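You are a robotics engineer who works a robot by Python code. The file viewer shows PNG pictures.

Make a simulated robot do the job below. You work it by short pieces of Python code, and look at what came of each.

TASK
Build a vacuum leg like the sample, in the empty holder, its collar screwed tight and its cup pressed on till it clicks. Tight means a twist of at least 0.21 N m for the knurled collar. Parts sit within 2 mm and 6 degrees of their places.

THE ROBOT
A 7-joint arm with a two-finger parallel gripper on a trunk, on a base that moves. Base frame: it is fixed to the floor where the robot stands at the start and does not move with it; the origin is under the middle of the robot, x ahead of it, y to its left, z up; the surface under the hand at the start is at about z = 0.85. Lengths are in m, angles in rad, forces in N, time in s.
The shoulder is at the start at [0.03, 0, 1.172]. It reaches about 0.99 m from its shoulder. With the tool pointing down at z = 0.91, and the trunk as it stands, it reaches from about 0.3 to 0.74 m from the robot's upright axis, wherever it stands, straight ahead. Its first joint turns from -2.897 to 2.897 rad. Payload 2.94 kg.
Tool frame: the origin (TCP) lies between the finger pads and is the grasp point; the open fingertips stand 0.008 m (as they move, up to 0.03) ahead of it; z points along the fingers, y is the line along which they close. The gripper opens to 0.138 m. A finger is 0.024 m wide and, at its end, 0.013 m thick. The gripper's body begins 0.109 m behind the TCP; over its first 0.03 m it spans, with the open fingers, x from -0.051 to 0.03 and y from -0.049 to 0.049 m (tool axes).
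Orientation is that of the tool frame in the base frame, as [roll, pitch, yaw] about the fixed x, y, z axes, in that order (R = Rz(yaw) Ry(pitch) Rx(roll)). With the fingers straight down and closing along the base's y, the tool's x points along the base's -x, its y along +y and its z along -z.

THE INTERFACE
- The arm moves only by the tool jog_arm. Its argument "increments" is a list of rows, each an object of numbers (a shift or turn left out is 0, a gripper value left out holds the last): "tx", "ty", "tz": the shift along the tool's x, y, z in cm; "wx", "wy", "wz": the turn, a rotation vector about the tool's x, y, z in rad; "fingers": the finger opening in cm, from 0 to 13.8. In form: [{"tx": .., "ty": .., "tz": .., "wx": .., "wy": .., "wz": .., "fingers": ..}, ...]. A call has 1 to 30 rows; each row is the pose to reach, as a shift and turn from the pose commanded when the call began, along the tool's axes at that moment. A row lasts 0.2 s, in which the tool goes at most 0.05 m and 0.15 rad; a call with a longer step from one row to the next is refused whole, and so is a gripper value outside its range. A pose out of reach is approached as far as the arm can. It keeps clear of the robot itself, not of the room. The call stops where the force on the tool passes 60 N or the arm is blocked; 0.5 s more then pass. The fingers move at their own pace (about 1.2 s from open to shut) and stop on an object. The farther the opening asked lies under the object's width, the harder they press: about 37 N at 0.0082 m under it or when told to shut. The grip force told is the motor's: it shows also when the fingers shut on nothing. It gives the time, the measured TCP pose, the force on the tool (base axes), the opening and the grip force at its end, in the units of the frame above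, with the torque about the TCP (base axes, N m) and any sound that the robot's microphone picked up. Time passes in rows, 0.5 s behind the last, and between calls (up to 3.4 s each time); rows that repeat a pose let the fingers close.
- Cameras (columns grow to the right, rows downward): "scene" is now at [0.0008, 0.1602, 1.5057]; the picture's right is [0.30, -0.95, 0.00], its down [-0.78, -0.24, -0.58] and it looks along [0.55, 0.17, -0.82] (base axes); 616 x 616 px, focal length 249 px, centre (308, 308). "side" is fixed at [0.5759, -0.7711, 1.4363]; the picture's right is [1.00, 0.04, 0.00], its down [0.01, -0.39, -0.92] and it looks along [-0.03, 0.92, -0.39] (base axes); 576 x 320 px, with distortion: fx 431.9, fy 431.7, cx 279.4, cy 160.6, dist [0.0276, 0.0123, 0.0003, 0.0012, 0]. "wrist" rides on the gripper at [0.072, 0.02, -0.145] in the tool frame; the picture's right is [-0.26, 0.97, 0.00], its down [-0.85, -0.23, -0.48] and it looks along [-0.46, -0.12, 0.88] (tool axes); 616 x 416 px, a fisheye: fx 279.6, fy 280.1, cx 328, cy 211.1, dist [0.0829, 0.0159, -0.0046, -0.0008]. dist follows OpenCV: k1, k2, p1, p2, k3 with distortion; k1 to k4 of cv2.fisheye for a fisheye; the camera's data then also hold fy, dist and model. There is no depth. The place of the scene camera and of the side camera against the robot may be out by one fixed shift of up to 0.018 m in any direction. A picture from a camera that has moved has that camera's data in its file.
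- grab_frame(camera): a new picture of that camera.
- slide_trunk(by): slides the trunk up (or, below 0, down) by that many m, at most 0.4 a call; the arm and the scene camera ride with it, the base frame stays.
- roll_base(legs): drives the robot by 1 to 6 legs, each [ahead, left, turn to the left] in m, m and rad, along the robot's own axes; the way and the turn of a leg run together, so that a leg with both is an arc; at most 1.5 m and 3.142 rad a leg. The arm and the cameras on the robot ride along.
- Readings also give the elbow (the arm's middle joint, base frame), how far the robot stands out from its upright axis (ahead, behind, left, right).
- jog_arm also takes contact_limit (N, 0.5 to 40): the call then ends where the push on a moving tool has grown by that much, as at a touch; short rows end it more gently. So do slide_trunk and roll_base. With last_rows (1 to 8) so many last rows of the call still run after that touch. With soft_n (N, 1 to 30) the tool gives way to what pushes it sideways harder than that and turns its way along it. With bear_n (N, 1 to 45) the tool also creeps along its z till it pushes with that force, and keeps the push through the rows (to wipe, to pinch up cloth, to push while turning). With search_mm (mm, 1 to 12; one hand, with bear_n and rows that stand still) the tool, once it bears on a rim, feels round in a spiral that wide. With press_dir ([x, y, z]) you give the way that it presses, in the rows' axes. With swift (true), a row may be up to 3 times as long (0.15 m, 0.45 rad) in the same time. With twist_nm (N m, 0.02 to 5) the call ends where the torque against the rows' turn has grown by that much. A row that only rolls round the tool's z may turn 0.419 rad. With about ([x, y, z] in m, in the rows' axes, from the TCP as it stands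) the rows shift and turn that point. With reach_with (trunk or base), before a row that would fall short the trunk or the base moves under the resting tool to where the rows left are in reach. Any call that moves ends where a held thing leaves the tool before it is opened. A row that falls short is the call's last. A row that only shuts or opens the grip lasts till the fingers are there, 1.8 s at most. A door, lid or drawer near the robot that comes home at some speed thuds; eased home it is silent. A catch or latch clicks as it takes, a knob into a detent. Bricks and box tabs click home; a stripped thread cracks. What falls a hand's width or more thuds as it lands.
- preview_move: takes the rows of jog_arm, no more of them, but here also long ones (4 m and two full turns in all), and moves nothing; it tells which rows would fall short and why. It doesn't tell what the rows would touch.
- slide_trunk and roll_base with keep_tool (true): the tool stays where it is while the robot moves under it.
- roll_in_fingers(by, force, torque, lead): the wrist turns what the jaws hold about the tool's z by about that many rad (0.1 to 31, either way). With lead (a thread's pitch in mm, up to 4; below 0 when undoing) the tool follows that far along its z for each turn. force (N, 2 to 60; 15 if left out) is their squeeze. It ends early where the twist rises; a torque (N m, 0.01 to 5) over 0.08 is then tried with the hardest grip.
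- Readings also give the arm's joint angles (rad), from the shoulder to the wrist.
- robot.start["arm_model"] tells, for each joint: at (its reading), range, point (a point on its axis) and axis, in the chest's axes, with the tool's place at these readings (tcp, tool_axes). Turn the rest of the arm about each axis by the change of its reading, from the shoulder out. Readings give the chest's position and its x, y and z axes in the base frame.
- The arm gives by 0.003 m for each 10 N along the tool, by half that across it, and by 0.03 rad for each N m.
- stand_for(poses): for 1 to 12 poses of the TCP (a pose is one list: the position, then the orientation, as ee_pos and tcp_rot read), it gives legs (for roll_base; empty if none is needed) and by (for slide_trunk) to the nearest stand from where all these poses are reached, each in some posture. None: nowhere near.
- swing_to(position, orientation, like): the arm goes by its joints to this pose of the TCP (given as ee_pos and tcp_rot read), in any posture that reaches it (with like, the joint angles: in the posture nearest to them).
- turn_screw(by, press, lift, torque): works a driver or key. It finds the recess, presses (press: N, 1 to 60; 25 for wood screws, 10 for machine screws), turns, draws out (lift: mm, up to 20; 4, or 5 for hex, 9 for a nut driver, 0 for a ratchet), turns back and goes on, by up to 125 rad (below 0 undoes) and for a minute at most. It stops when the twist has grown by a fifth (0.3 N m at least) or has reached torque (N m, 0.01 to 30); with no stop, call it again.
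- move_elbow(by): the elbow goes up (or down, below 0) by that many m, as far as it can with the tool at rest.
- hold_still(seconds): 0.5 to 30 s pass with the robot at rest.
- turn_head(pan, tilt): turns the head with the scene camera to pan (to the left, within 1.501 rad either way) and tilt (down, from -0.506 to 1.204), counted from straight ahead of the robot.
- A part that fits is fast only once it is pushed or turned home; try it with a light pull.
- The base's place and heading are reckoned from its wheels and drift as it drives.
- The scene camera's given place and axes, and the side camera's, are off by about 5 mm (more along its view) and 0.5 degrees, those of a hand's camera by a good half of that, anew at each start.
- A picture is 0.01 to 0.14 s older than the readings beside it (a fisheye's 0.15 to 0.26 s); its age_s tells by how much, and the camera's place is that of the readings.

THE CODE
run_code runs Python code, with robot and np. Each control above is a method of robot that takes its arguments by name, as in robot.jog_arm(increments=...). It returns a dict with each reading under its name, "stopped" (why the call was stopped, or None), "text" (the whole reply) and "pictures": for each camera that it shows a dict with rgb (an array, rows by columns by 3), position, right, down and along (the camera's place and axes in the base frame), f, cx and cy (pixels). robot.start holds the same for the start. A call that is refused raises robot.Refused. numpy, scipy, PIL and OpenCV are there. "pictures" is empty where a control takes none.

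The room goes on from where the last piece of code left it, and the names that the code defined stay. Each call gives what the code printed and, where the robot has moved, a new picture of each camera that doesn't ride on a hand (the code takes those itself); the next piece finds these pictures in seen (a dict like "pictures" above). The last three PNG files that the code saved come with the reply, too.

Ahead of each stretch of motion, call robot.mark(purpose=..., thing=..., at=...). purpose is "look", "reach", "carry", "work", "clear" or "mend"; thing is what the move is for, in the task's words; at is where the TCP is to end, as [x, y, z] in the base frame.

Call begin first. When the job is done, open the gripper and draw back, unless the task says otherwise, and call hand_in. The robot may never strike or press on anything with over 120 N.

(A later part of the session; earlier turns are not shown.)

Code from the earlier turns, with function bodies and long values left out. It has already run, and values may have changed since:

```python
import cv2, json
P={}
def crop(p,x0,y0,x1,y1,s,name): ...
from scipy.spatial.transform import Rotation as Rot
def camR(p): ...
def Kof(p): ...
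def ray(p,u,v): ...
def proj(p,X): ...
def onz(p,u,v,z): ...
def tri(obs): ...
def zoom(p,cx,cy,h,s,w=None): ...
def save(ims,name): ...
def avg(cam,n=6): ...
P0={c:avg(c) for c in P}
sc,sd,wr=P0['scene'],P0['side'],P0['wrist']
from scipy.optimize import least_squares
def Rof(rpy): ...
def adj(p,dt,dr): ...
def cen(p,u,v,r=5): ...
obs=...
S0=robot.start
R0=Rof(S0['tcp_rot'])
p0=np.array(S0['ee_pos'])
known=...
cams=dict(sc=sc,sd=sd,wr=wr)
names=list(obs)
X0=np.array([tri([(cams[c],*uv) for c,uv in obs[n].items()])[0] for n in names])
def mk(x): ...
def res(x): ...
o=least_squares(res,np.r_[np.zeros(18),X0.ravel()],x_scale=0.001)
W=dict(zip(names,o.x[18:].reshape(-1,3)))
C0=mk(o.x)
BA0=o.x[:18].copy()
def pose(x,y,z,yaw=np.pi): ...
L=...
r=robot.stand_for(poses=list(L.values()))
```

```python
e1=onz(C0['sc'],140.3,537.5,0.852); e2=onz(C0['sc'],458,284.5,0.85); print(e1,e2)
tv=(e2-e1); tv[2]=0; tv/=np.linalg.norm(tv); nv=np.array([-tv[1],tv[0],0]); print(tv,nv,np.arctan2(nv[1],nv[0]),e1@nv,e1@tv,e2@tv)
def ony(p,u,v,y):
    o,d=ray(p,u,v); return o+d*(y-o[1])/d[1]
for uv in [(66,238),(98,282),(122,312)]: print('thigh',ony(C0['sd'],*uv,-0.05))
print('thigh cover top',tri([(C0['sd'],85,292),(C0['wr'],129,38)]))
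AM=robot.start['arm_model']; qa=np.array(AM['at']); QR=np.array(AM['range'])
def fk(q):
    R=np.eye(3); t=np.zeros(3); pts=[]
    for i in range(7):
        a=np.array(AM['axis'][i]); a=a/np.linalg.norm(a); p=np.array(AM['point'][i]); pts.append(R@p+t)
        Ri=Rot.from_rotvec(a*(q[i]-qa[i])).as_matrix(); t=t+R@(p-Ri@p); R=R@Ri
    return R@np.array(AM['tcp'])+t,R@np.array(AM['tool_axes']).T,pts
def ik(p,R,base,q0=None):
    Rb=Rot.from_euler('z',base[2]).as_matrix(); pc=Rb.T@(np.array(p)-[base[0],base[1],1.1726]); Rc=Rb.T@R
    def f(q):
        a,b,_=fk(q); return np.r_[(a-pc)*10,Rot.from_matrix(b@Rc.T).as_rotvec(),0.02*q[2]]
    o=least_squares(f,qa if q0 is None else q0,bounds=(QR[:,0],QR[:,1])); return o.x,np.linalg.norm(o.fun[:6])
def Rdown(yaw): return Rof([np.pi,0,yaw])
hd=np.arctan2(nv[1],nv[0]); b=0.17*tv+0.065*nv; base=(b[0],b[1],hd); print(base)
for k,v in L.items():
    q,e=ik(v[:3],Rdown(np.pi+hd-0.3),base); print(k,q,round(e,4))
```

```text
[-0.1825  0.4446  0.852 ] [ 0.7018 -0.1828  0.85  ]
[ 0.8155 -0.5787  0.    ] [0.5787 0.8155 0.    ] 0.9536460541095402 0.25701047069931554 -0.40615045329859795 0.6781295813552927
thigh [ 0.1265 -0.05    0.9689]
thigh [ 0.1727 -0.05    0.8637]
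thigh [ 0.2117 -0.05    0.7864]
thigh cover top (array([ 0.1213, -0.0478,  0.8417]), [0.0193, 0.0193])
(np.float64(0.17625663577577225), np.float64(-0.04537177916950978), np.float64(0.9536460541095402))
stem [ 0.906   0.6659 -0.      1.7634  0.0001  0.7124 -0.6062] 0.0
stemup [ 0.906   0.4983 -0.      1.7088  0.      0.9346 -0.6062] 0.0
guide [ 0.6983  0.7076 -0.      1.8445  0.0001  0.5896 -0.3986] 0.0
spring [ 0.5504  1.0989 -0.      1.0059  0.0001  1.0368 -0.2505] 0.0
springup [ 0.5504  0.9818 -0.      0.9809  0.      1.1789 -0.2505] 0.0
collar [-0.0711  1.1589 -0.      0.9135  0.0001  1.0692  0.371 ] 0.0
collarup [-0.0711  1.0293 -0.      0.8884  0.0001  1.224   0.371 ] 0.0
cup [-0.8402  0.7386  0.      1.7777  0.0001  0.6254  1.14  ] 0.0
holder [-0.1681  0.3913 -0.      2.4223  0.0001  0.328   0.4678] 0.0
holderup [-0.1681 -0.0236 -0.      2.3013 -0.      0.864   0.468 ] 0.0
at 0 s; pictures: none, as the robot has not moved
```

```python
b=0.18*tv+0.062*nv; th=hd-0.001
d=b[:2]-np.array(robot.start['robot x, y, heading'][:2])
V=np.array([[np.sin(th)/th,-(1-np.cos(th))/th],[(1-np.cos(th))/th,np.sin(th)/th]])
al=np.linalg.solve(V,d); print(b,al)
robot.mark(purpose='reach',thing='stem of the vacuum leg (stand at the table)',at=[0.353,0.251,1.197])
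r=robot.roll_base(legs=[[float(al[0]),float(al[1]),float(th)]],keep_tool=True); print(r['text'])
robot.mark(purpose='look',thing='parts of the vacuum leg',at=[0.353,0.251,1.197])
r=robot.turn_head(pan=-0.35,tilt=0.956); print(r['text']); S=r
```

```text
[ 0.1827 -0.0536  0.    ] [ 0.1442 -0.1385]
time_s: 8.1
ee_pos: [0.3514, 0.2507, 1.1976]
tcp_rot: [3.141, 0.0, -3.139]
ft_force: [0.7, 0.0, 1.2]
torque: [-0.05, 0.01, 0.02]
gripper_width: 0.1378
gripper_force: 0.0
joint angles: [-0.389, -0.175, -0.23, 2.023, -0.042, 1.29, 1.126]
elbow: [0.2016, -0.0633, 1.5318]
trunk travel left (down, up): [-0.393, 0.061]
robot x, y, heading: [0.1845, -0.0553, 0.954]
stands out: [0.426, 0.283, 0.283, 0.283]
chest position: [0.1822, -0.056, 1.1714]
chest axes: [[0.5791, 0.8153, -0.0004], [-0.8153, 0.5791, -0.0001], [0.0002, 0.0004, 1.0]]
head pan, tilt: [0.302, 0.956]
time_s: 9.4
ee_pos: [0.3513, 0.2504, 1.1978]
tcp_rot: [-3.14, 0.0, -3.138]
ft_force: [-0.9, 0.7, 0.8]
torque: [0.02, -0.03, 0.02]
gripper_width: 0.1378
gripper_force: 0.1
joint angles: [-0.391, -0.175, -0.23, 2.023, -0.042, 1.29, 1.126]
elbow: [0.2016, -0.0633, 1.5318]
trunk travel left (down, up): [-0.393, 0.061]
robot x, y, heading: [0.1844, -0.0554, 0.954]
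stands out: [0.426, 0.283, 0.283, 0.283]
chest position: [0.182, -0.0564, 1.1715]
chest axes: [[0.5791, 0.8152, 0.0], [-0.8152, 0.5791, 0.0], [0.0, 0.0, 1.0]]
head pan, tilt: [-0.115, 0.956]
cut short: leg 1
at 9 s; pictures: scene, side
```

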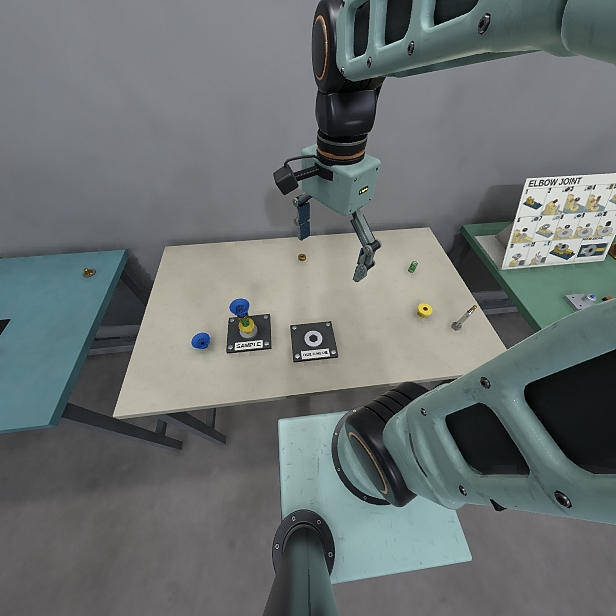

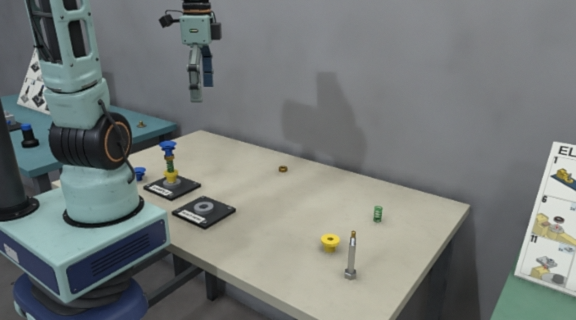

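```python
print(S['stopped'])
r=robot.grab_frame(camera='wrist'); print(r.keys()); print(r['text'])
P1={c:avg(c,4) for c in P}
for c in P1: print(c,{k:v for k,v in P1[c].items() if k in('position','right','down','along')})
def mkC(Pn,x): return dict(sc=adj(Pn['scene'],x[0:3],x[3:6]),sd=adj(Pn['side'],x[6:9],x[9:12]),wr=adj(Pn['wrist'],x[12:15],x[15:18]))
C1=mkC(P1,BA0)
def overlay(p,pts,cx,cy,h,s,w=None,col=(255,0,255),rad=2):
    w=w or h; im=zoom(p,cx,cy,h,s,w); x0=int(cx-w);y0=int(cy-h)
    for u,v in proj(p,pts):
        if abs(u)<5000 and abs(v)<5000: cv2.circle(im,(int(round((u-x0+.5)*s-.5)),int(round((v-y0+.5)*s-.5))),rad,col,-1)
    return im
pts=np.array(list(W.values()))
save([overlay(C1['wr'],pts,332,100,52,7),overlay(C1['wr'],pts,310,294,40,7,70)],'a.png')
save([overlay(C1['sc'],pts,335,305,62,5,150)],'b.png')
```

```text
None
dict_keys(['stopped', 'text', 'taken', 'pictures'])
taken
scene noise 1.0820471183966502
side noise 1.0967549605522613
wrist noise 1.6091744915155193
scene {'position': array([0.0826, 0.0208, 1.5056]), 'right': array([ 0.7437, -0.6685,  0.    ]), 'down': array([-0.5465, -0.6079, -0.5761]), 'along': array([ 0.3851,  0.4284, -0.8174])}
side {'position': array([ 0.5759, -0.7711,  1.4363]), 'right': array([0.9993, 0.0367, 0.    ]), 'down': array([ 0.0143, -0.3891, -0.9211]), 'along': array([-0.0338,  0.9205, -0.3893])}
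wrist {'position': array([0.2772, 0.2689, 1.3409]), 'right': array([ 0.2602,  0.9656, -0.0008]), 'down': array([ 0.8492, -0.2285,  0.4762]), 'along': array([ 0.4596, -0.1245, -0.8794])}
at 9 s; pictures: a.png, b.png
```

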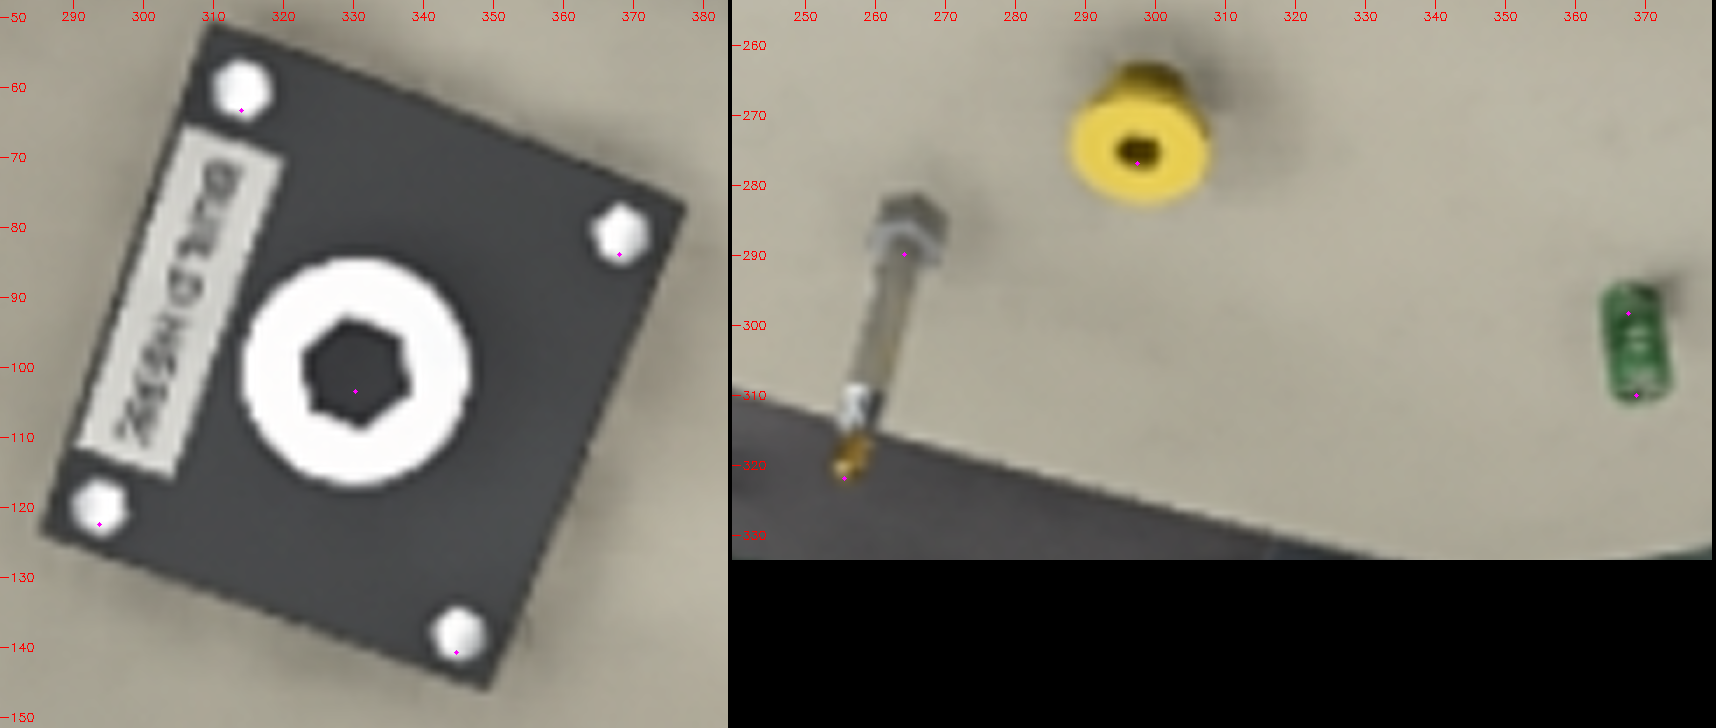

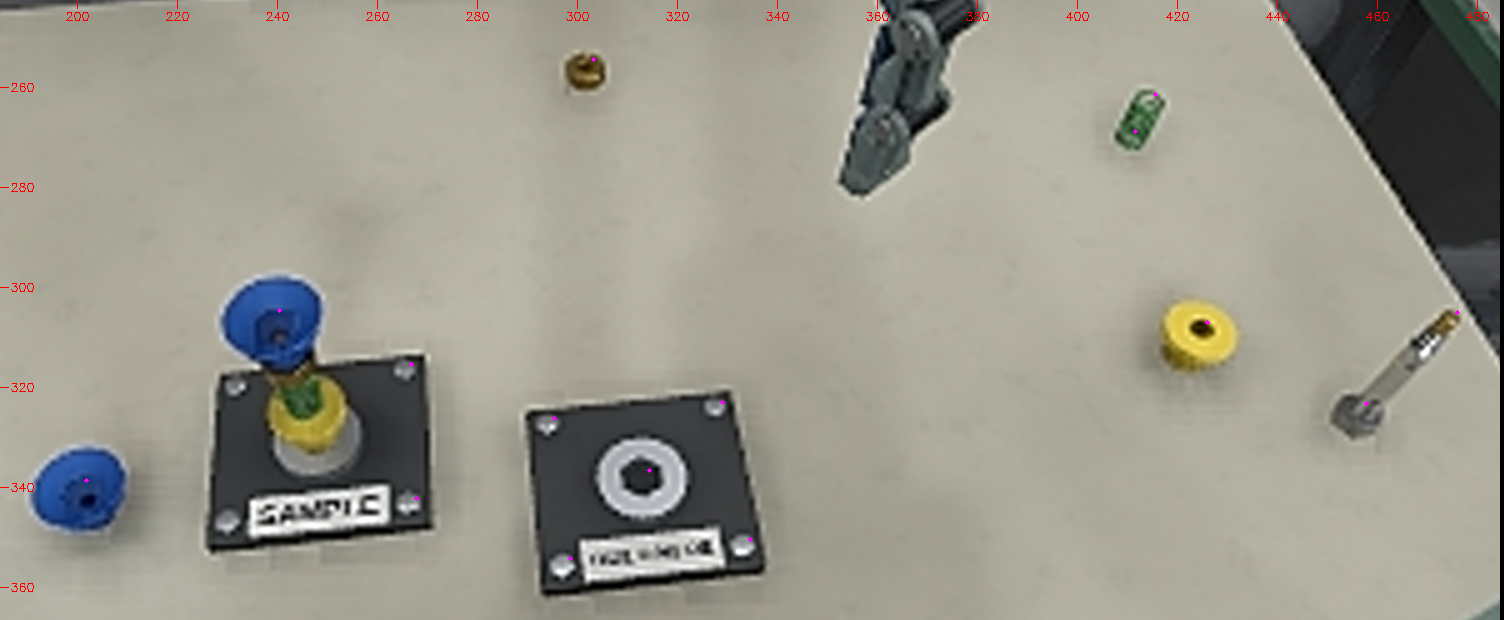

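```python
from scipy.interpolate import CubicSpline
LOG=[]
def tool(S_=None):
    S_=S_ or S; return np.array(S_['ee_pos']),Rof(S_['tcp_rot'])
def show(r):
    keys=('time_s','ee_pos','tcp_rot','ft_force','torque','gripper_width','gripper_force','joint angles')
    skip=('elbow','trunk travel','robot x','stands out','chest axes','head pan')
    print(' | '.join(l for l in r['text'].split('\n') if not l.startswith(skip)),'| stopped:',r['stopped'])
def rowsof(poses,fing=None):
    p,R=tool(); rows=[]
    for i,(pi,Ri) in enumerate(poses):
        t=R.T@(pi-p)*100; w=Rot.from_matrix(R.T@Ri).as_rotvec()
        row=dict(tx=t[0],ty=t[1],tz=t[2],wx=w[0],wy=w[1],wz=w[2])
        if fing is not None and fing[i] is not None: row['fingers']=fing[i]
        rows.append({k:round(float(v),5) for k,v in row.items()})
    return rows
def path(wps,rad=0.05):
    pts=[np.array(w,float) for w in wps]; out=[pts[0]]
    for a,b,c in zip(pts,pts[1:],pts[2:]):
        la,lc=np.linalg.norm(a-b),np.linalg.norm(c-b)
        A=b+(a-b)/la*min(rad,la*.5); Cc=b+(c-b)/lc*min(rad,lc*.5)
        for s in np.linspace(0,1,15): out.append((1-s)**2*A+2*s*(1-s)*b+s*s*Cc)
    out.append(pts[-1]); out=np.array(out); s=np.r_[0,np.cumsum(np.linalg.norm(np.diff(out,axis=0),axis=1))]
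    return out,s
def prof(n,ramp=3):
    v=np.array([min(1,(i+.7)/ramp,(n-i-.5)/ramp) for i in range(n)]); return np.cumsum(v)/v.sum()
def plan(wps,Rt=None,fingers=None,step=0.04,rad=0.05,rspan=(0,1),fspan=(0,0.8),nmin=2):
    p,R=tool(); Rt=R if Rt is None else Rt
    out,s=path([p]+list(wps),rad); w=Rot.from_matrix(R.T@Rt).as_rotvec()
    for n in range(nmin,31):
        u=prof(n); ur=np.clip((u-rspan[0])/(rspan[1]-rspan[0]),0,1)
        if np.diff(np.r_[0,u]).max()*s[-1]<=step and np.diff(np.r_[0,ur]).max()*np.linalg.norm(w)<=0.14: break
    poses=[(np.array([np.interp(ui*s[-1],s,out[:,k]) for k in range(3)]),R@Rot.from_rotvec(w*uri).as_matrix()) for ui,uri in zip(u,ur)]
    f=None
    if fingers is not None:
        f0=S['gripper_width']*100; f=[float(np.clip(f0+(fingers-f0)*np.clip((ui-fspan[0])/(fspan[1]-fspan[0]),0,1),0,13.8)) if ui>fspan[0] else None for ui in u]
    return rowsof(poses,f)
def jog(rows,**kw):
    global S
    r=robot.jog_arm(increments=rows,**kw); S=r; LOG.append(r); show(r); return r
def go(wps,Rt=None,fingers=None,kw={},**k):
    rows=plan(wps,Rt,fingers,**k); return jog(rows,**kw)
def prev(wps,Rt=None,**k): print(robot.preview_move(increments=plan(wps,Rt,**k))['text'])
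V={}
def snap(name,n=3):
    d={}
    for c in ('scene','side','wrist'):
        ps=[robot.grab_frame(camera=c)['pictures'][c] for i in range(n+1)][1:]
        p=dict(ps[-1]); p['rgb']=np.mean([q['rgb'].astype(float) for q in ps],0).round().astype(np.uint8); d[c]=p
    d['S']=S; V[name]=d
    p,R=tool(); w=d['wrist']; print('mount',R.T@(w['position']-p),Rot.from_matrix(R.T@camR(w)).as_rotvec())
    return d
V['0']=dict(P0,S=robot.start); V['1']=dict(P1,S=S)
print('mount0',R0.T@(wr['position']-p0),Rot.from_matrix(R0.T@camR(wr)).as_rotvec())
hc=np.array([onz(C0['wr'],u,v,0.8735) for u,v in [(328.5,92.8),(336.3,95.8),(337.6,105),(331.3,110),(323,106.5),(321.8,98.5)]])
dd=hc-hc.mean(0); print('pocket corners',np.degrees(np.arctan2(dd[:,1],dd[:,0])),np.linalg.norm(dd,axis=1))
tgt=[0.693,0.004,1.015]
prev([[0.66,0.03,1.09],tgt],Rdown(np.pi))
```

```text
mount0 [ 0.0718  0.0191 -0.1447] [-0.3427 -0.4576  1.7945]
pocket corners [ 173.3677  116.184    50.8863   -4.5514  -68.0491 -125.4097] [0.0141 0.014  0.014  0.0142 0.0137 0.0137]
every row is in reach
at 9 s; pictures: scene, side
```

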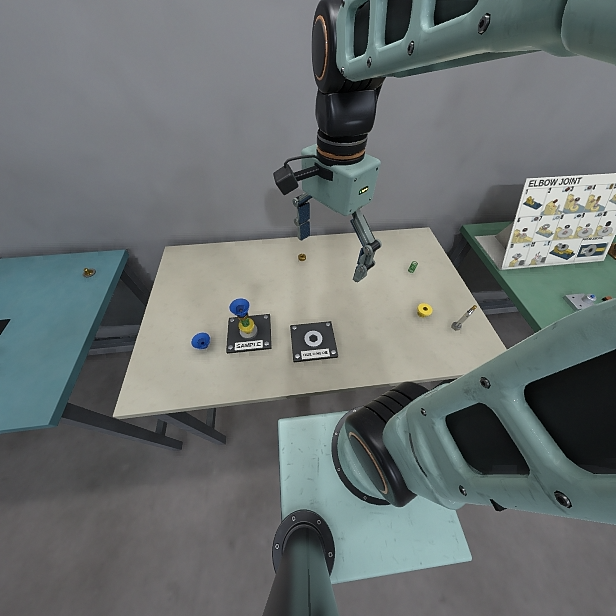

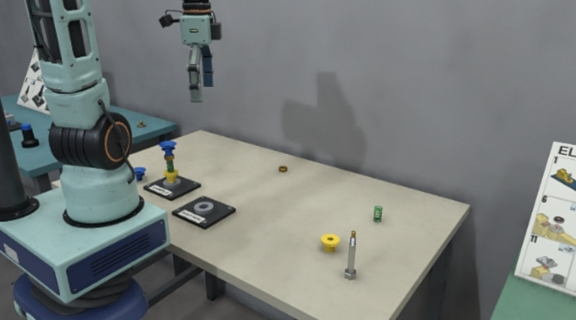

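```python
robot.mark(purpose='reach',thing='stem',at=[0.693,0.004,0.935])
go([[0.66,0.03,1.09],tgt],Rdown(np.pi),fingers=5.0,rad=0.08)
d=snap('stem_pre')
w=d['wrist']; u,v=proj(w,[0.693,0.004,0.9])[0]
save([zoom(w,308,208,208,2,308)],'a.png'); save([zoom(w,u,v,45,10)],'b.png')
save([zoom(d['side'],350,230,60,8,40)],'c.png')
```

```text
time_s: 12.7 | ee_pos: [0.6917, 0.0036, 1.0118] | tcp_rot: [-3.139, 0.0, -3.141] | ft_force: [0.6, 0.0, -0.1] | torque: [0.03, 0.04, 0.0] | gripper_width: 0.0502 | gripper_force: 0.1 | joint angles: [0.328, 0.604, -0.745, 1.754, 0.482, 0.976, -0.309] | joints allow a turn about the tool's z of: [3.84, -3.84] | chest position: [0.1821, -0.0564, 1.1718] | stopped: None
mount [ 0.0706  0.0203 -0.1446] [-0.3466 -0.4518  1.7922]
at 13 s; pictures: scene, side, a.png, b.png, c.png
```

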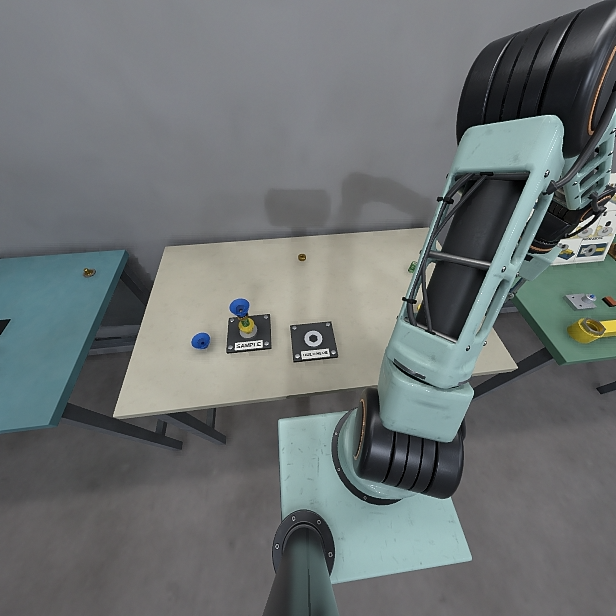

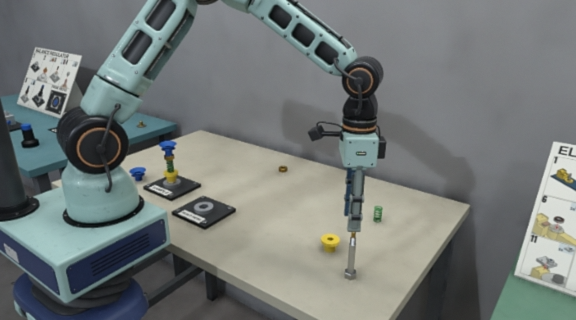

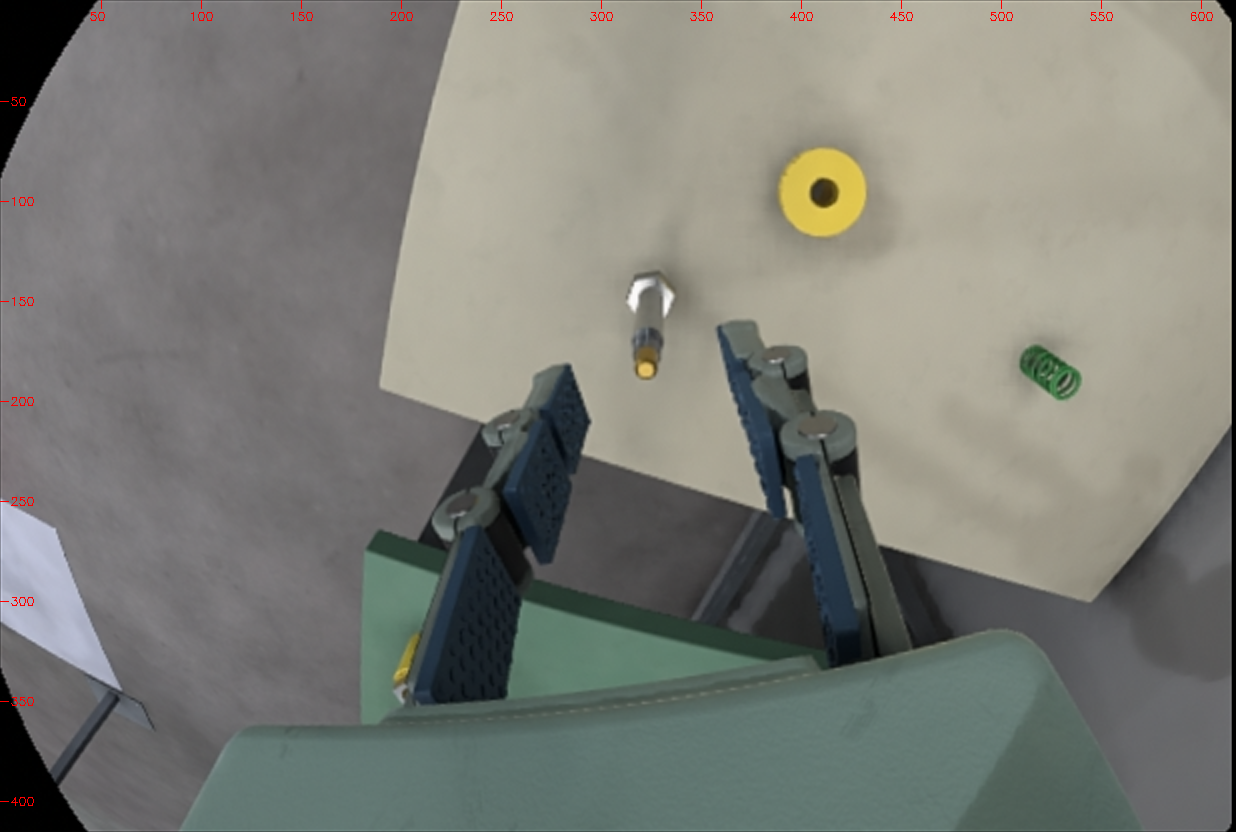

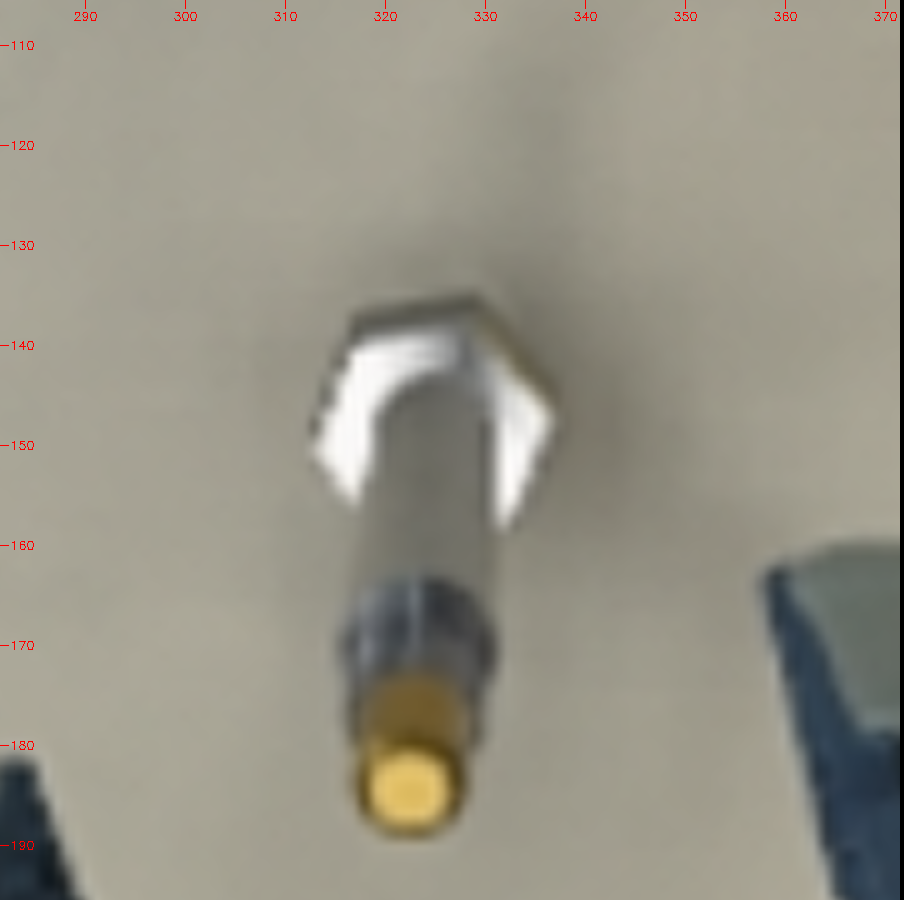

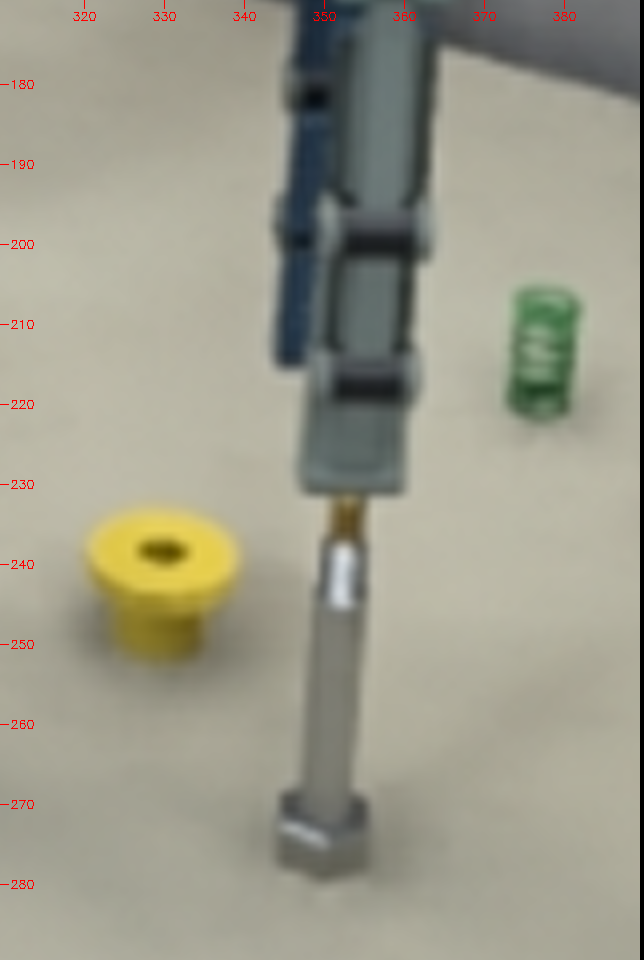

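```python
save([zoom(w,275,232,56,8,34),zoom(w,378,210,56,8,30)],'a.png')
save([zoom(wr,195,266,62,7,44),zoom(wr,470,210,62,7,44)],'b.png')
save([zoom(w,411,95,28,10),zoom(w,524,185,22,12),zoom(P1['scene'],301,257,10,14),zoom(P1['scene'],201,340,13,12)],'c.png')
```

```text
at 13 s; pictures: a.png, b.png, c.png
```

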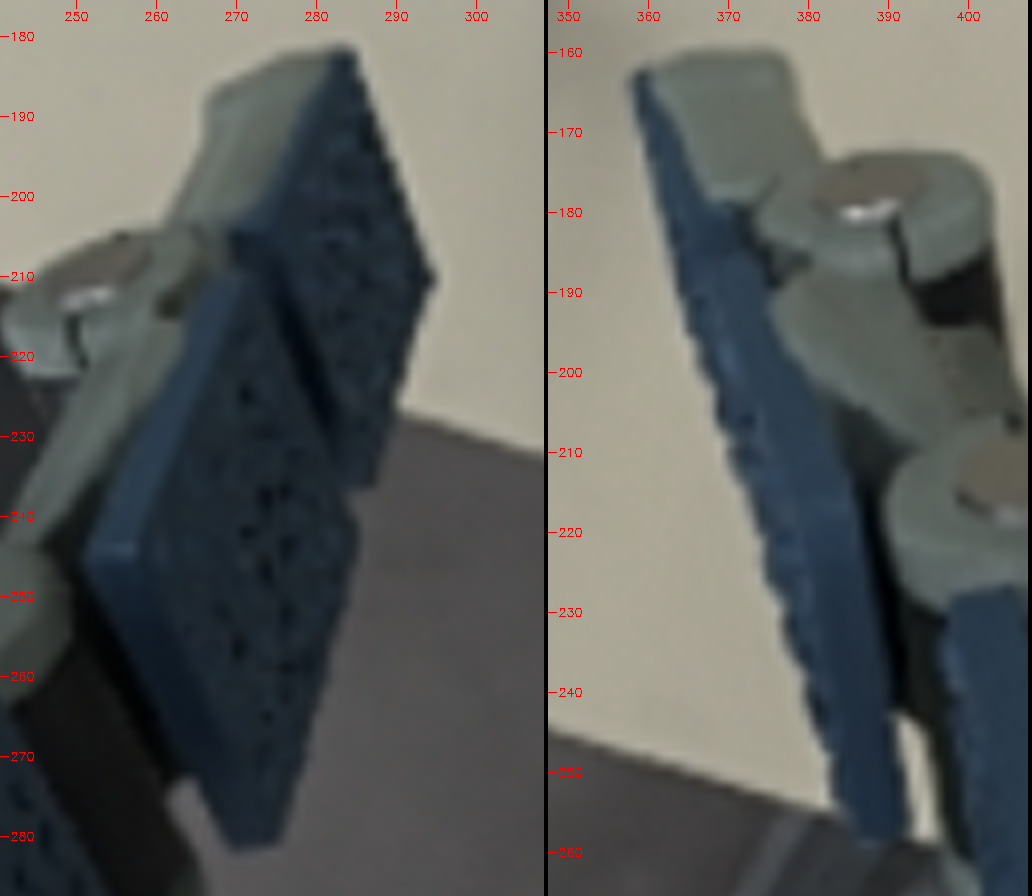

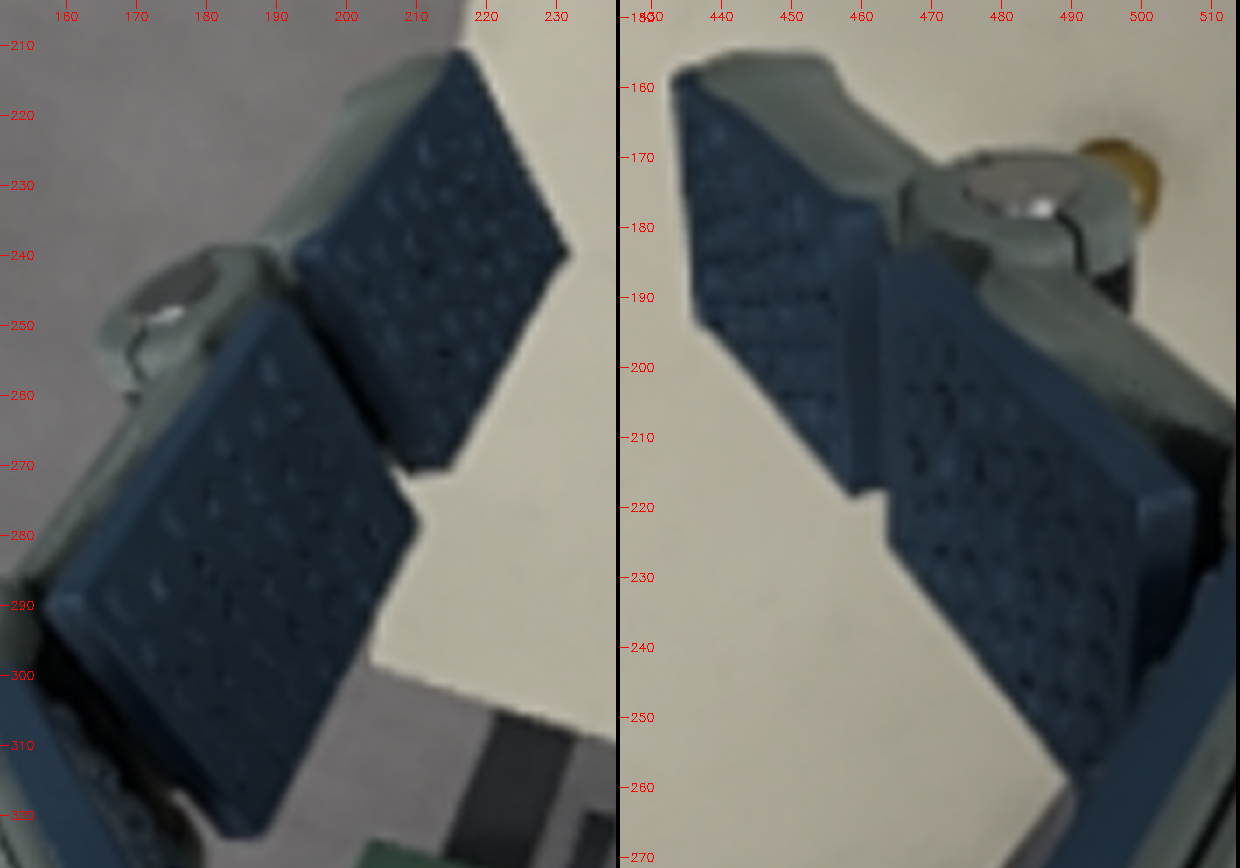

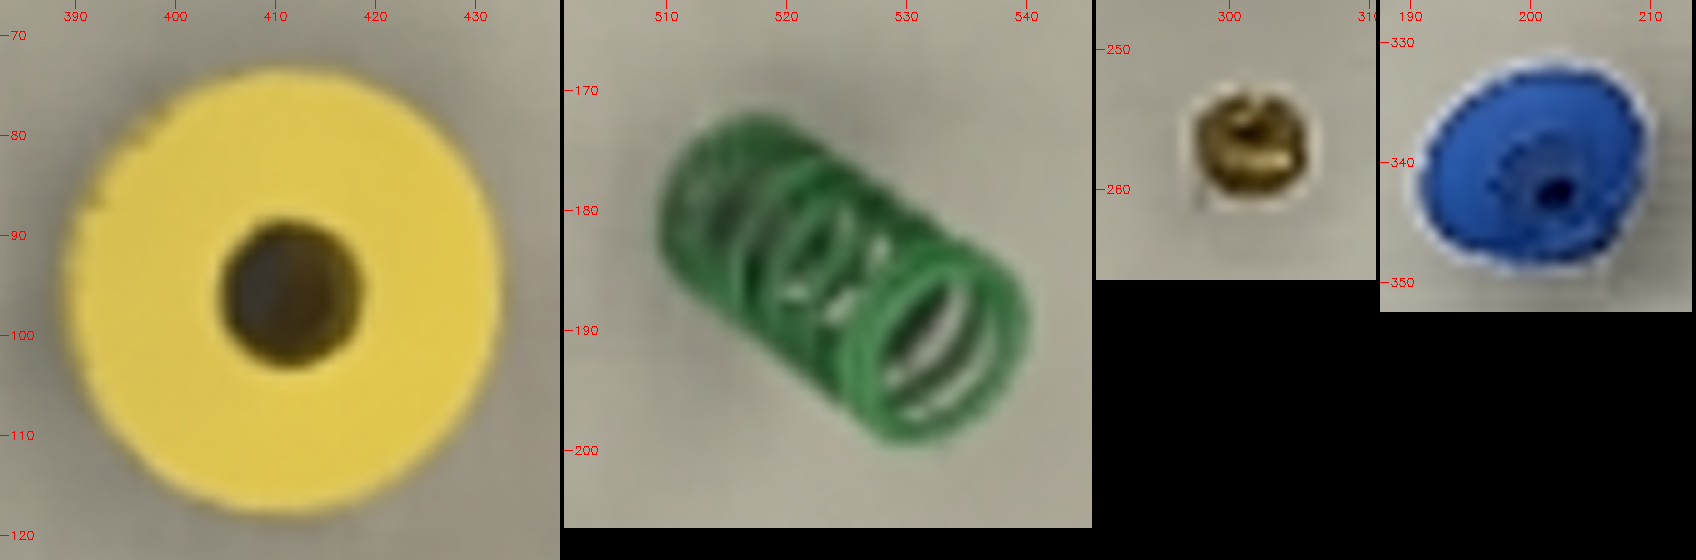

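```python
MT=np.array([0.072,0.02,-0.145]); MR=Rot.from_rotvec([-0.3447,-0.4547,1.7933]).as_matrix()
print(MR.T)
def toolcam(wp):
    R=adj(wp,0,np.zeros(3)); R=camR(R)@MR.T; return wp['position']-R@MT,R
def wcam(p,R,m=None):
    m=MOUNT if m is None else m
    q=dict(P0['wrist']); Rc=R@Rot.from_rotvec(m[3:]).as_matrix()@MR
    q['position']=p+R@(MT+m[:3]); q['right'],q['down'],q['along']=Rc.T; return q
def tpose(d):
    p1,R1=tool(d['S']); p2,R2=toolcam(d['wrist'])
    if d.get('camonly'): return p2,R2
    return (p1+p2)/2,Rot.from_matrix([R1,R2]).mean().as_matrix()
w1=P1['wrist']; s1=P1['scene']
OB=[(n,{'sc':'sc0','sd':'sd','wr':'0'}[c],uv,0.4) for n in obs for c,uv in obs[n].items() if n!='stemhead']
OB+=[('A','1',cen(w1,314,60.3,6),.3),('B','1',cen(w1,368,81,6),.3),('C','1',cen(w1,345,138,6),.3),('D','1',cen(w1,294,120,6),.3),('holder','1',(330.3,100.6),.3),('guide','1',(297.5,275.1),.3),('stemtop','1',(255.5,320.5),.5),('springtop','1',(369.3,308.5),.5),
('A','sc1',cen(s1,297,355.5,3),.4),('B','sc1',cen(s1,294,327,3),.4),('C','sc1',cen(s1,327.5,323.8,3),.4),('D','sc1',cen(s1,333,351.5,3),.4),('holder','sc1',(312.9,337.9),.4),('guide','sc1',(424.7,308),.4),('stemtop','sc1',(474.7,305.9),.5),('collar','sc1',(301.5,256),.4),('cup','sc1',(200.4,339.7),.5),('sample','sc1',(239,305.6),.6),('SC','sc1',cen(s1,265.3,316.2,3),.4),('SD','sc1',cen(s1,266.3,343,3),.4),('springtop','sc1',(414.5,262.6),.5),
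('guide','stem_pre',(411.6,95.8),.3),('stemtop','stem_pre',(322.6,184.4),.3),('springtop','stem_pre',(532.3,191),.4),('springbot','stem_pre',(516.8,180),.7),('stemhead','stem_pre',(325,148.9),.3),('stemhead','sd',(350.1,270.9),.5)]
FO=[(0,-1,1,0,(217.6,210.6)),(0,-1,-1,0,(232.2,239.8)),(0,-1,-1,1,(214.8,271)),(0,-1,-1,2,(210.7,278)),(0,-1,-1,3,(188,323)),(0,-1,1,3,(162.5,289)),
(0,1,1,0,(432.6,158.2)),(0,1,-1,0,(436.2,193.3)),(0,1,-1,1,(458.6,219)),(0,1,-1,2,(463.7,225)),(0,1,1,3,(499.5,219.8)),
(1,-1,1,0,(284.4,180.8)),(1,-1,-1,0,(295.1,210.4)),(1,-1,-1,1,(287.2,236.5)),(1,-1,-1,2,(285.6,241.5)),(1,-1,-1,3,(275.3,281.3)),(1,-1,1,3,(257.7,244.3)),(1,1,1,0,(357.4,162.4)),(1,1,-1,3,(383.6,258.8))]
VERT=[('stemtop','stemhead'),('springtop','springbot')]
def BA(verbose=True):
    global MOUNT,W,CAM,TP,FG
    views=sorted({v for _,v,_,_ in OB if v in V}); nms=sorted({n for n,_,_,_ in OB})
    tp={v:tpose(V[v]) for v in views}
    fg0=np.array([.012,.008,.027,.025,.029,.055,0.0]); nb=34
    def build(x):
        C={'sc0':adj(sc,x[6:9],x[9:12]),'sc1':adj(s1,x[12:15],x[15:18]),'sd':adj(sd,x[18:21],x[21:24])}; T={}
        for i,v in enumerate(views):
            e=x[nb+6*i:nb+6*i+6]; p,R=tp[v]; p=p+e[:3]; R=Rot.from_rotvec(e[3:]).as_matrix()@R
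            if v=='0':
                Ro=Rot.from_euler('z',x[26]).as_matrix(); p=Ro@p+[x[24],x[25],0]; R=Ro@R
            C[v]=wcam(p,R,x[:6]); C[v]['rgb']=V[v]['wrist']['rgb']; T[v]=(p,R)
        return C,T,dict(zip(nms,x[nb+6*len(views):].reshape(-1,3)))
    def res(x,parts=False):
        C,T,X=build(x); fg=fg0+x[27:34]
        r=[x[:3]/.003,x[3:6]/.005,x[6:9]/.012,x[9:12]/.01,x[12:15]/.012,x[15:18]/.01,x[18:21]/.012,x[21:24]/.01,x[24:27]/.01,x[27:34]/[.0005,.001,.01,.01,.01,.01,.0005]]
        r.append(x[nb:nb+6*len(views)]/np.tile([.0006]*3+[.0015]*3,len(views)))
        ro=[(proj(C[v],X[n])[0]-uv)/s for n,v,uv,s in OB]
        ct=wcam(np.zeros(3),np.eye(3),x[:6])
        rf=[(proj(ct,[sx*fg[0],sy*([.0689,.0251][k]+fg[6]),fg[1+k]-([0,*fg[3:6]][j])])[0]-uv)/.7 for k,sy,sx,j,uv in FO]
        rv=[(X[a]-X[b])[:2]/.0003 for a,b in VERT]
        if parts: return ro,rf
        return np.concatenate(r+ro+rf+rv)
    x0=np.r_[np.zeros(nb+6*len(views)),np.array([W[n] for n in nms]).ravel()]
    o=least_squares(res,x0,x_scale=.001,loss='soft_l1',f_scale=2); CAM,TP,X=build(o.x); W.update(X); MOUNT=o.x[:6]; FG=fg0+o.x[27:34]
    sg=np.sqrt(np.diag(np.linalg.inv(o.jac.T@o.jac)))
    if verbose:
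        print('cost',o.cost,'mount',MOUNT,sg[:6],'odo',o.x[24:27],'fg',FG)
        for i,v in enumerate(views): print(v,TP[v][0],o.x[nb+6*i:nb+6*i+6])
        for n in nms: print(n,W[n])
        ro,rf=res(o.x,True); print('big',[(ob[:2],r.round(1)) for ob,r in zip(OB,ro) if abs(r).max()>2],'finger rms',np.std(rf))
BA()
cw=CAM['stem_pre']; zt=W['stemhead'][2]
for uv in [(312.8,150.4),(317.3,139.6),(337.2,147.4)]:
    q=onz(cw,*uv,zt)-W['stemhead']; print(np.degrees(np.arctan2(q[1],q[0])),np.linalg.norm(q))
q=onz(cw,316.7,136.7,.85)-onz(cw,329,134.8,.85); print(np.degrees(np.arctan2(q[1],q[0])),np.linalg.norm(q))
```

```text
[[-0.2623  0.965   0.002 ]
 [-0.8494 -0.2298 -0.4751]
 [-0.458  -0.1263  0.8799]]
cost 48.23860875315985 mount [ 0.0007  0.0026 -0.001   0.0044  0.0022 -0.0062] [0.0005 0.0004 0.0013 0.002  0.0022 0.0018] odo [-0.0022 -0.0002  0.0032] fg [0.0116 0.0083 0.0296 0.034  0.0402 0.0739 0.0011]
0 [0.35   0.251  1.1967] [-0.     -0.      0.     -0.0005 -0.0002  0.0001]
1 [0.3507 0.25   1.1969] [ 0.0003  0.0002 -0.      0.0003 -0.0004  0.0015]
stem_pre [0.6921 0.0038 1.0115] [-0.0003 -0.0002 -0.0001  0.0001 -0.0005 -0.0007]
A [0.2571 0.2512 0.8594]
B [0.3108 0.3286 0.859 ]
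C [0.397  0.2687 0.8578]
D [0.3434 0.1912 0.8577]
SC [0.268  0.4183 0.8611]
SD [0.2143 0.3421 0.8574]
collar [0.5374 0.5528 0.8568]
cup [0.0751 0.4675 0.8793]
guide [0.6622 0.0992 0.8727]
holder [0.327  0.2603 0.8667]
sample [0.1992 0.4116 0.9915]
springbot [0.7986 0.2365 0.8451]
springtop [0.7986 0.2364 0.8828]
stemhead [ 0.7002 -0.0008  0.8548]
stemtop [ 0.7003 -0.0009  0.9548]
big [] finger rms 1.2454823351947877
-98.36554503528168 0.013616961927380603
-157.0972564788266 0.013636954358463621
83.38803858269536 0.013736190340853443
-95.85629407519627 0.013826901193043369
at 13 s; pictures: none, as the robot has not moved
```

```python
# fingertip observations by the fixed cameras: view, camera, opening index, side, x sign, outer?, pixel
XO=[('0','sd',0,1,1,0,(202.8,86.2)),('0','sd',0,1,-1,0,(212.3,86.2)),('0','sd',0,-1,0,1,(195.35,101.6)),('0','sc0',0,1,1,0,(278.3,247.3)),('0','sc0',0,1,-1,0,(282.5,240.3)),
('stem_pre','sd',1,-1,0,1,(353.5,231.1)),('stem_pre','sd',1,1,1,0,(343.6,215.3))]
def BA(verbose=True):
    global MOUNT,W,CAM,TP,FG
    views=sorted({v for _,v,_,_ in OB if v in V}); nms=sorted({n for n,_,_,_ in OB})
    tp={v:tpose(V[v]) for v in views}
    fg0=np.array([.012,.008,.028,.033,.039,.072,0.0,0,0]); nb=36
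    def build(x):
        C={'sc0':adj(sc,x[6:9],x[9:12]),'sc1':adj(s1,x[12:15],x[15:18]),'sd':adj(sd,x[18:21],x[21:24])}; T={}
        for i,v in enumerate(views):
            e=x[nb+6*i:nb+6*i+6]; p,R=tp[v]; p=p+e[:3]; R=Rot.from_rotvec(e[3:]).as_matrix()@R
            if v=='0':
                Ro=Rot.from_euler('z',x[26]).as_matrix(); p=Ro@p+[x[24],x[25],0]; R=Ro@R
            C[v]=wcam(p,R,x[:6]); C[v]['rgb']=V[v]['wrist']['rgb']; T[v]=(p,R)
        return C,T,dict(zip(nms,x[nb+6*len(views):].reshape(-1,3)))
    def res(x,parts=False):
        C,T,X=build(x); fg=fg0+x[27:36]
        r=[x[:3]/.003,x[3:6]/.005,x[6:9]/.012,x[9:12]/.01,x[12:15]/.012,x[15:18]/.01,x[18:21]/.012,x[21:24]/.01,x[24:27]/.01,x[27:36]/[.0005,.001,.002,.01,.01,.01,.0005,.02,.02]]
        r.append(x[nb:nb+6*len(views)]/np.tile([.0006]*3+[.0015]*3,len(views)))
        ro=[(proj(C[v],X[n])[0]-uv)/s for n,v,uv,s in OB]
        ct=wcam(np.zeros(3),np.eye(3),x[:6]); zz=[0,*fg[3:6]]
        rf=[(proj(ct,[sx*fg[0],sy*([.0689,.0251][k]+fg[6]+fg[7+k]*zz[j]),fg[1+k]-zz[j]])[0]-uv)/.7 for k,sy,sx,j,uv in FO]
        rx=[(proj(C[c],T[v][0]+T[v][1]@[sx*fg[0],sy*([.0689,.0251][k]+fg[6]+.013*ou),fg[1+k]])[0]-uv)/.4 for v,c,k,sy,sx,ou,uv in XO]
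        rv=[(X[a]-X[b])[:2]/.0003 for a,b in VERT]
        if parts: return ro,rf,rx
        return np.concatenate(r+ro+rf+rv+rx)
    x0=np.r_[np.zeros(nb+6*len(views)),np.array([W[n] for n in nms]).ravel()]
    o=least_squares(res,x0,x_scale=.001,loss='soft_l1',f_scale=2); CAM,TP,X=build(o.x); W.update(X); MOUNT=o.x[:6]; FG=fg0+o.x[27:36]
    sg=np.sqrt(np.diag(np.linalg.inv(o.jac.T@o.jac)))
    if verbose:
        print('cost',o.cost,'mount',MOUNT,sg[:6],'odo',o.x[24:27],'fg',FG)
        for i,v in enumerate(views): print(v,TP[v][0],o.x[nb+6*i:nb+6*i+6])
        for n in nms: print(n,W[n])
        ro,rf,rx=res(o.x,True); print('big',[(ob[:2],r.round(1)) for ob,r in zip(OB,ro) if abs(r).max()>2],'finger rms',np.std(rf),np.array(rx).round(1).tolist())
BA()
```

```text
cost 34.40294501953241 mount [ 0.002   0.0029 -0.0014  0.0048 -0.0025 -0.0054] [0.0005 0.0004 0.0011 0.0019 0.0022 0.0016] odo [-0.0023 -0.0002  0.0025] fg [0.0116 0.008  0.0296 0.0335 0.0396 0.0731 0.0006 0.0276 0.024 ]
0 [0.3502 0.2508 1.1966] [-0.     -0.     -0.0001 -0.0009  0.0001  0.    ]
1 [0.3508 0.2498 1.1968] [ 0.0004 -0.     -0.0001 -0.0002 -0.0003  0.0011]
stem_pre [0.6921 0.004  1.0116] [-0.0004  0.      0.      0.0011 -0.0002 -0.0005]
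A [0.2582 0.2512 0.8633]
B [0.3116 0.328  0.8629]
C [0.3973 0.2683 0.8618]
D [0.3438 0.1914 0.8618]
SC [0.2693 0.4169 0.8654]
SD [0.2159 0.3415 0.8612]
collar [0.5385 0.5513 0.86  ]
cup [0.0778 0.4667 0.8824]
guide [0.6616 0.099  0.8765]
holder [0.3276 0.2601 0.8707]
sample [0.2009 0.4105 0.9946]
springbot [0.7975 0.2355 0.8493]
springtop [0.7975 0.2354 0.8865]
stemhead [0.6987 0.0001 0.8601]
stemtop [ 0.6987 -0.0001  0.9588]
big [] finger rms 0.6684921529062667 [[0.7, -0.4], [-0.6, -0.2], [-0.0, 0.3], [0.2, 0.7], [0.1, -0.5], [-1.4, 0.2], [-0.1, -1.5]]
at 13 s; pictures: none, as the robot has not moved
```

```python
CUR=None
_tool=tool
def tool(S_=None):
    if S_ is None and CUR is not None and CUR[0] is S: return CUR[1],CUR[2]
    S_=S_ or S; return np.array(S_['ee_pos']),Rof(S_['tcp_rot'])
def setcur(p,R):
    global CUR; CUR=(S,np.array(p),R)
def rpy(R): return Rot.from_matrix(R).as_euler('xyz')
def tilt(R): return R[:2,2]
def yawd(R): return np.degrees(np.arctan2(-R[1,0],-R[0,0]))
def snap(name,n=3):
    d={}
    for c in ('scene','side','wrist'):
        ps=[robot.grab_frame(camera=c)['pictures'][c] for i in range(n+1)][1:]
        p=dict(ps[-1]); p['rgb']=np.mean([q['rgb'].astype(float) for q in ps],0).round().astype(np.uint8); d[c]=p
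    d['S']=S; V[name]=d
    p,R=toolcam(d['wrist']); print('cam-derived tcp',p,'tilt',tilt(R),'yaw',round(yawd(R),2))
    p,R=tpose(d); setcur(p,R); d['cam']=wcam(p,R); d['cam']['rgb']=d['wrist']['rgb']
    d['tc']=wcam(np.zeros(3),np.eye(3)); d['tc']['rgb']=d['wrist']['rgb']
    return d
setcur(*TP['stem_pre'])
robot.mark(purpose='reach',thing='stem',at=[0.698,0.0,0.923])
go([[0.698,0.0,0.985],[0.698,0.0,0.923]],Rdown(np.pi),fingers=3.0,step=0.025,rad=0.015)
d=snap('stem_at'); w=d['wrist']
save([zoom(w,325,210,70,7,60),zoom(d['side'],350,245,40,10,25)],'a.png')
```

```text
time_s: 14.4 | ee_pos: [0.6976, -0.0008, 0.9246] | tcp_rot: [3.137, -0.001, -3.141] | ft_force: [0.0, -0.6, 0.6] | torque: [-0.02, -0.02, 0.0] | gripper_width: 0.0301 | gripper_force: 0.1 | joint angles: [0.428, 0.749, -0.627, 1.782, 0.593, 0.808, -0.4] | joints allow a turn about the tool's z of: [3.84, -3.84] | chest position: [0.1821, -0.0564, 1.1718] | stopped: None
cam-derived tcp [ 0.6976 -0.0012  0.924 ] tilt [0.0035 0.0046] yaw 0.14
at 14 s; pictures: scene, side, a.png
```

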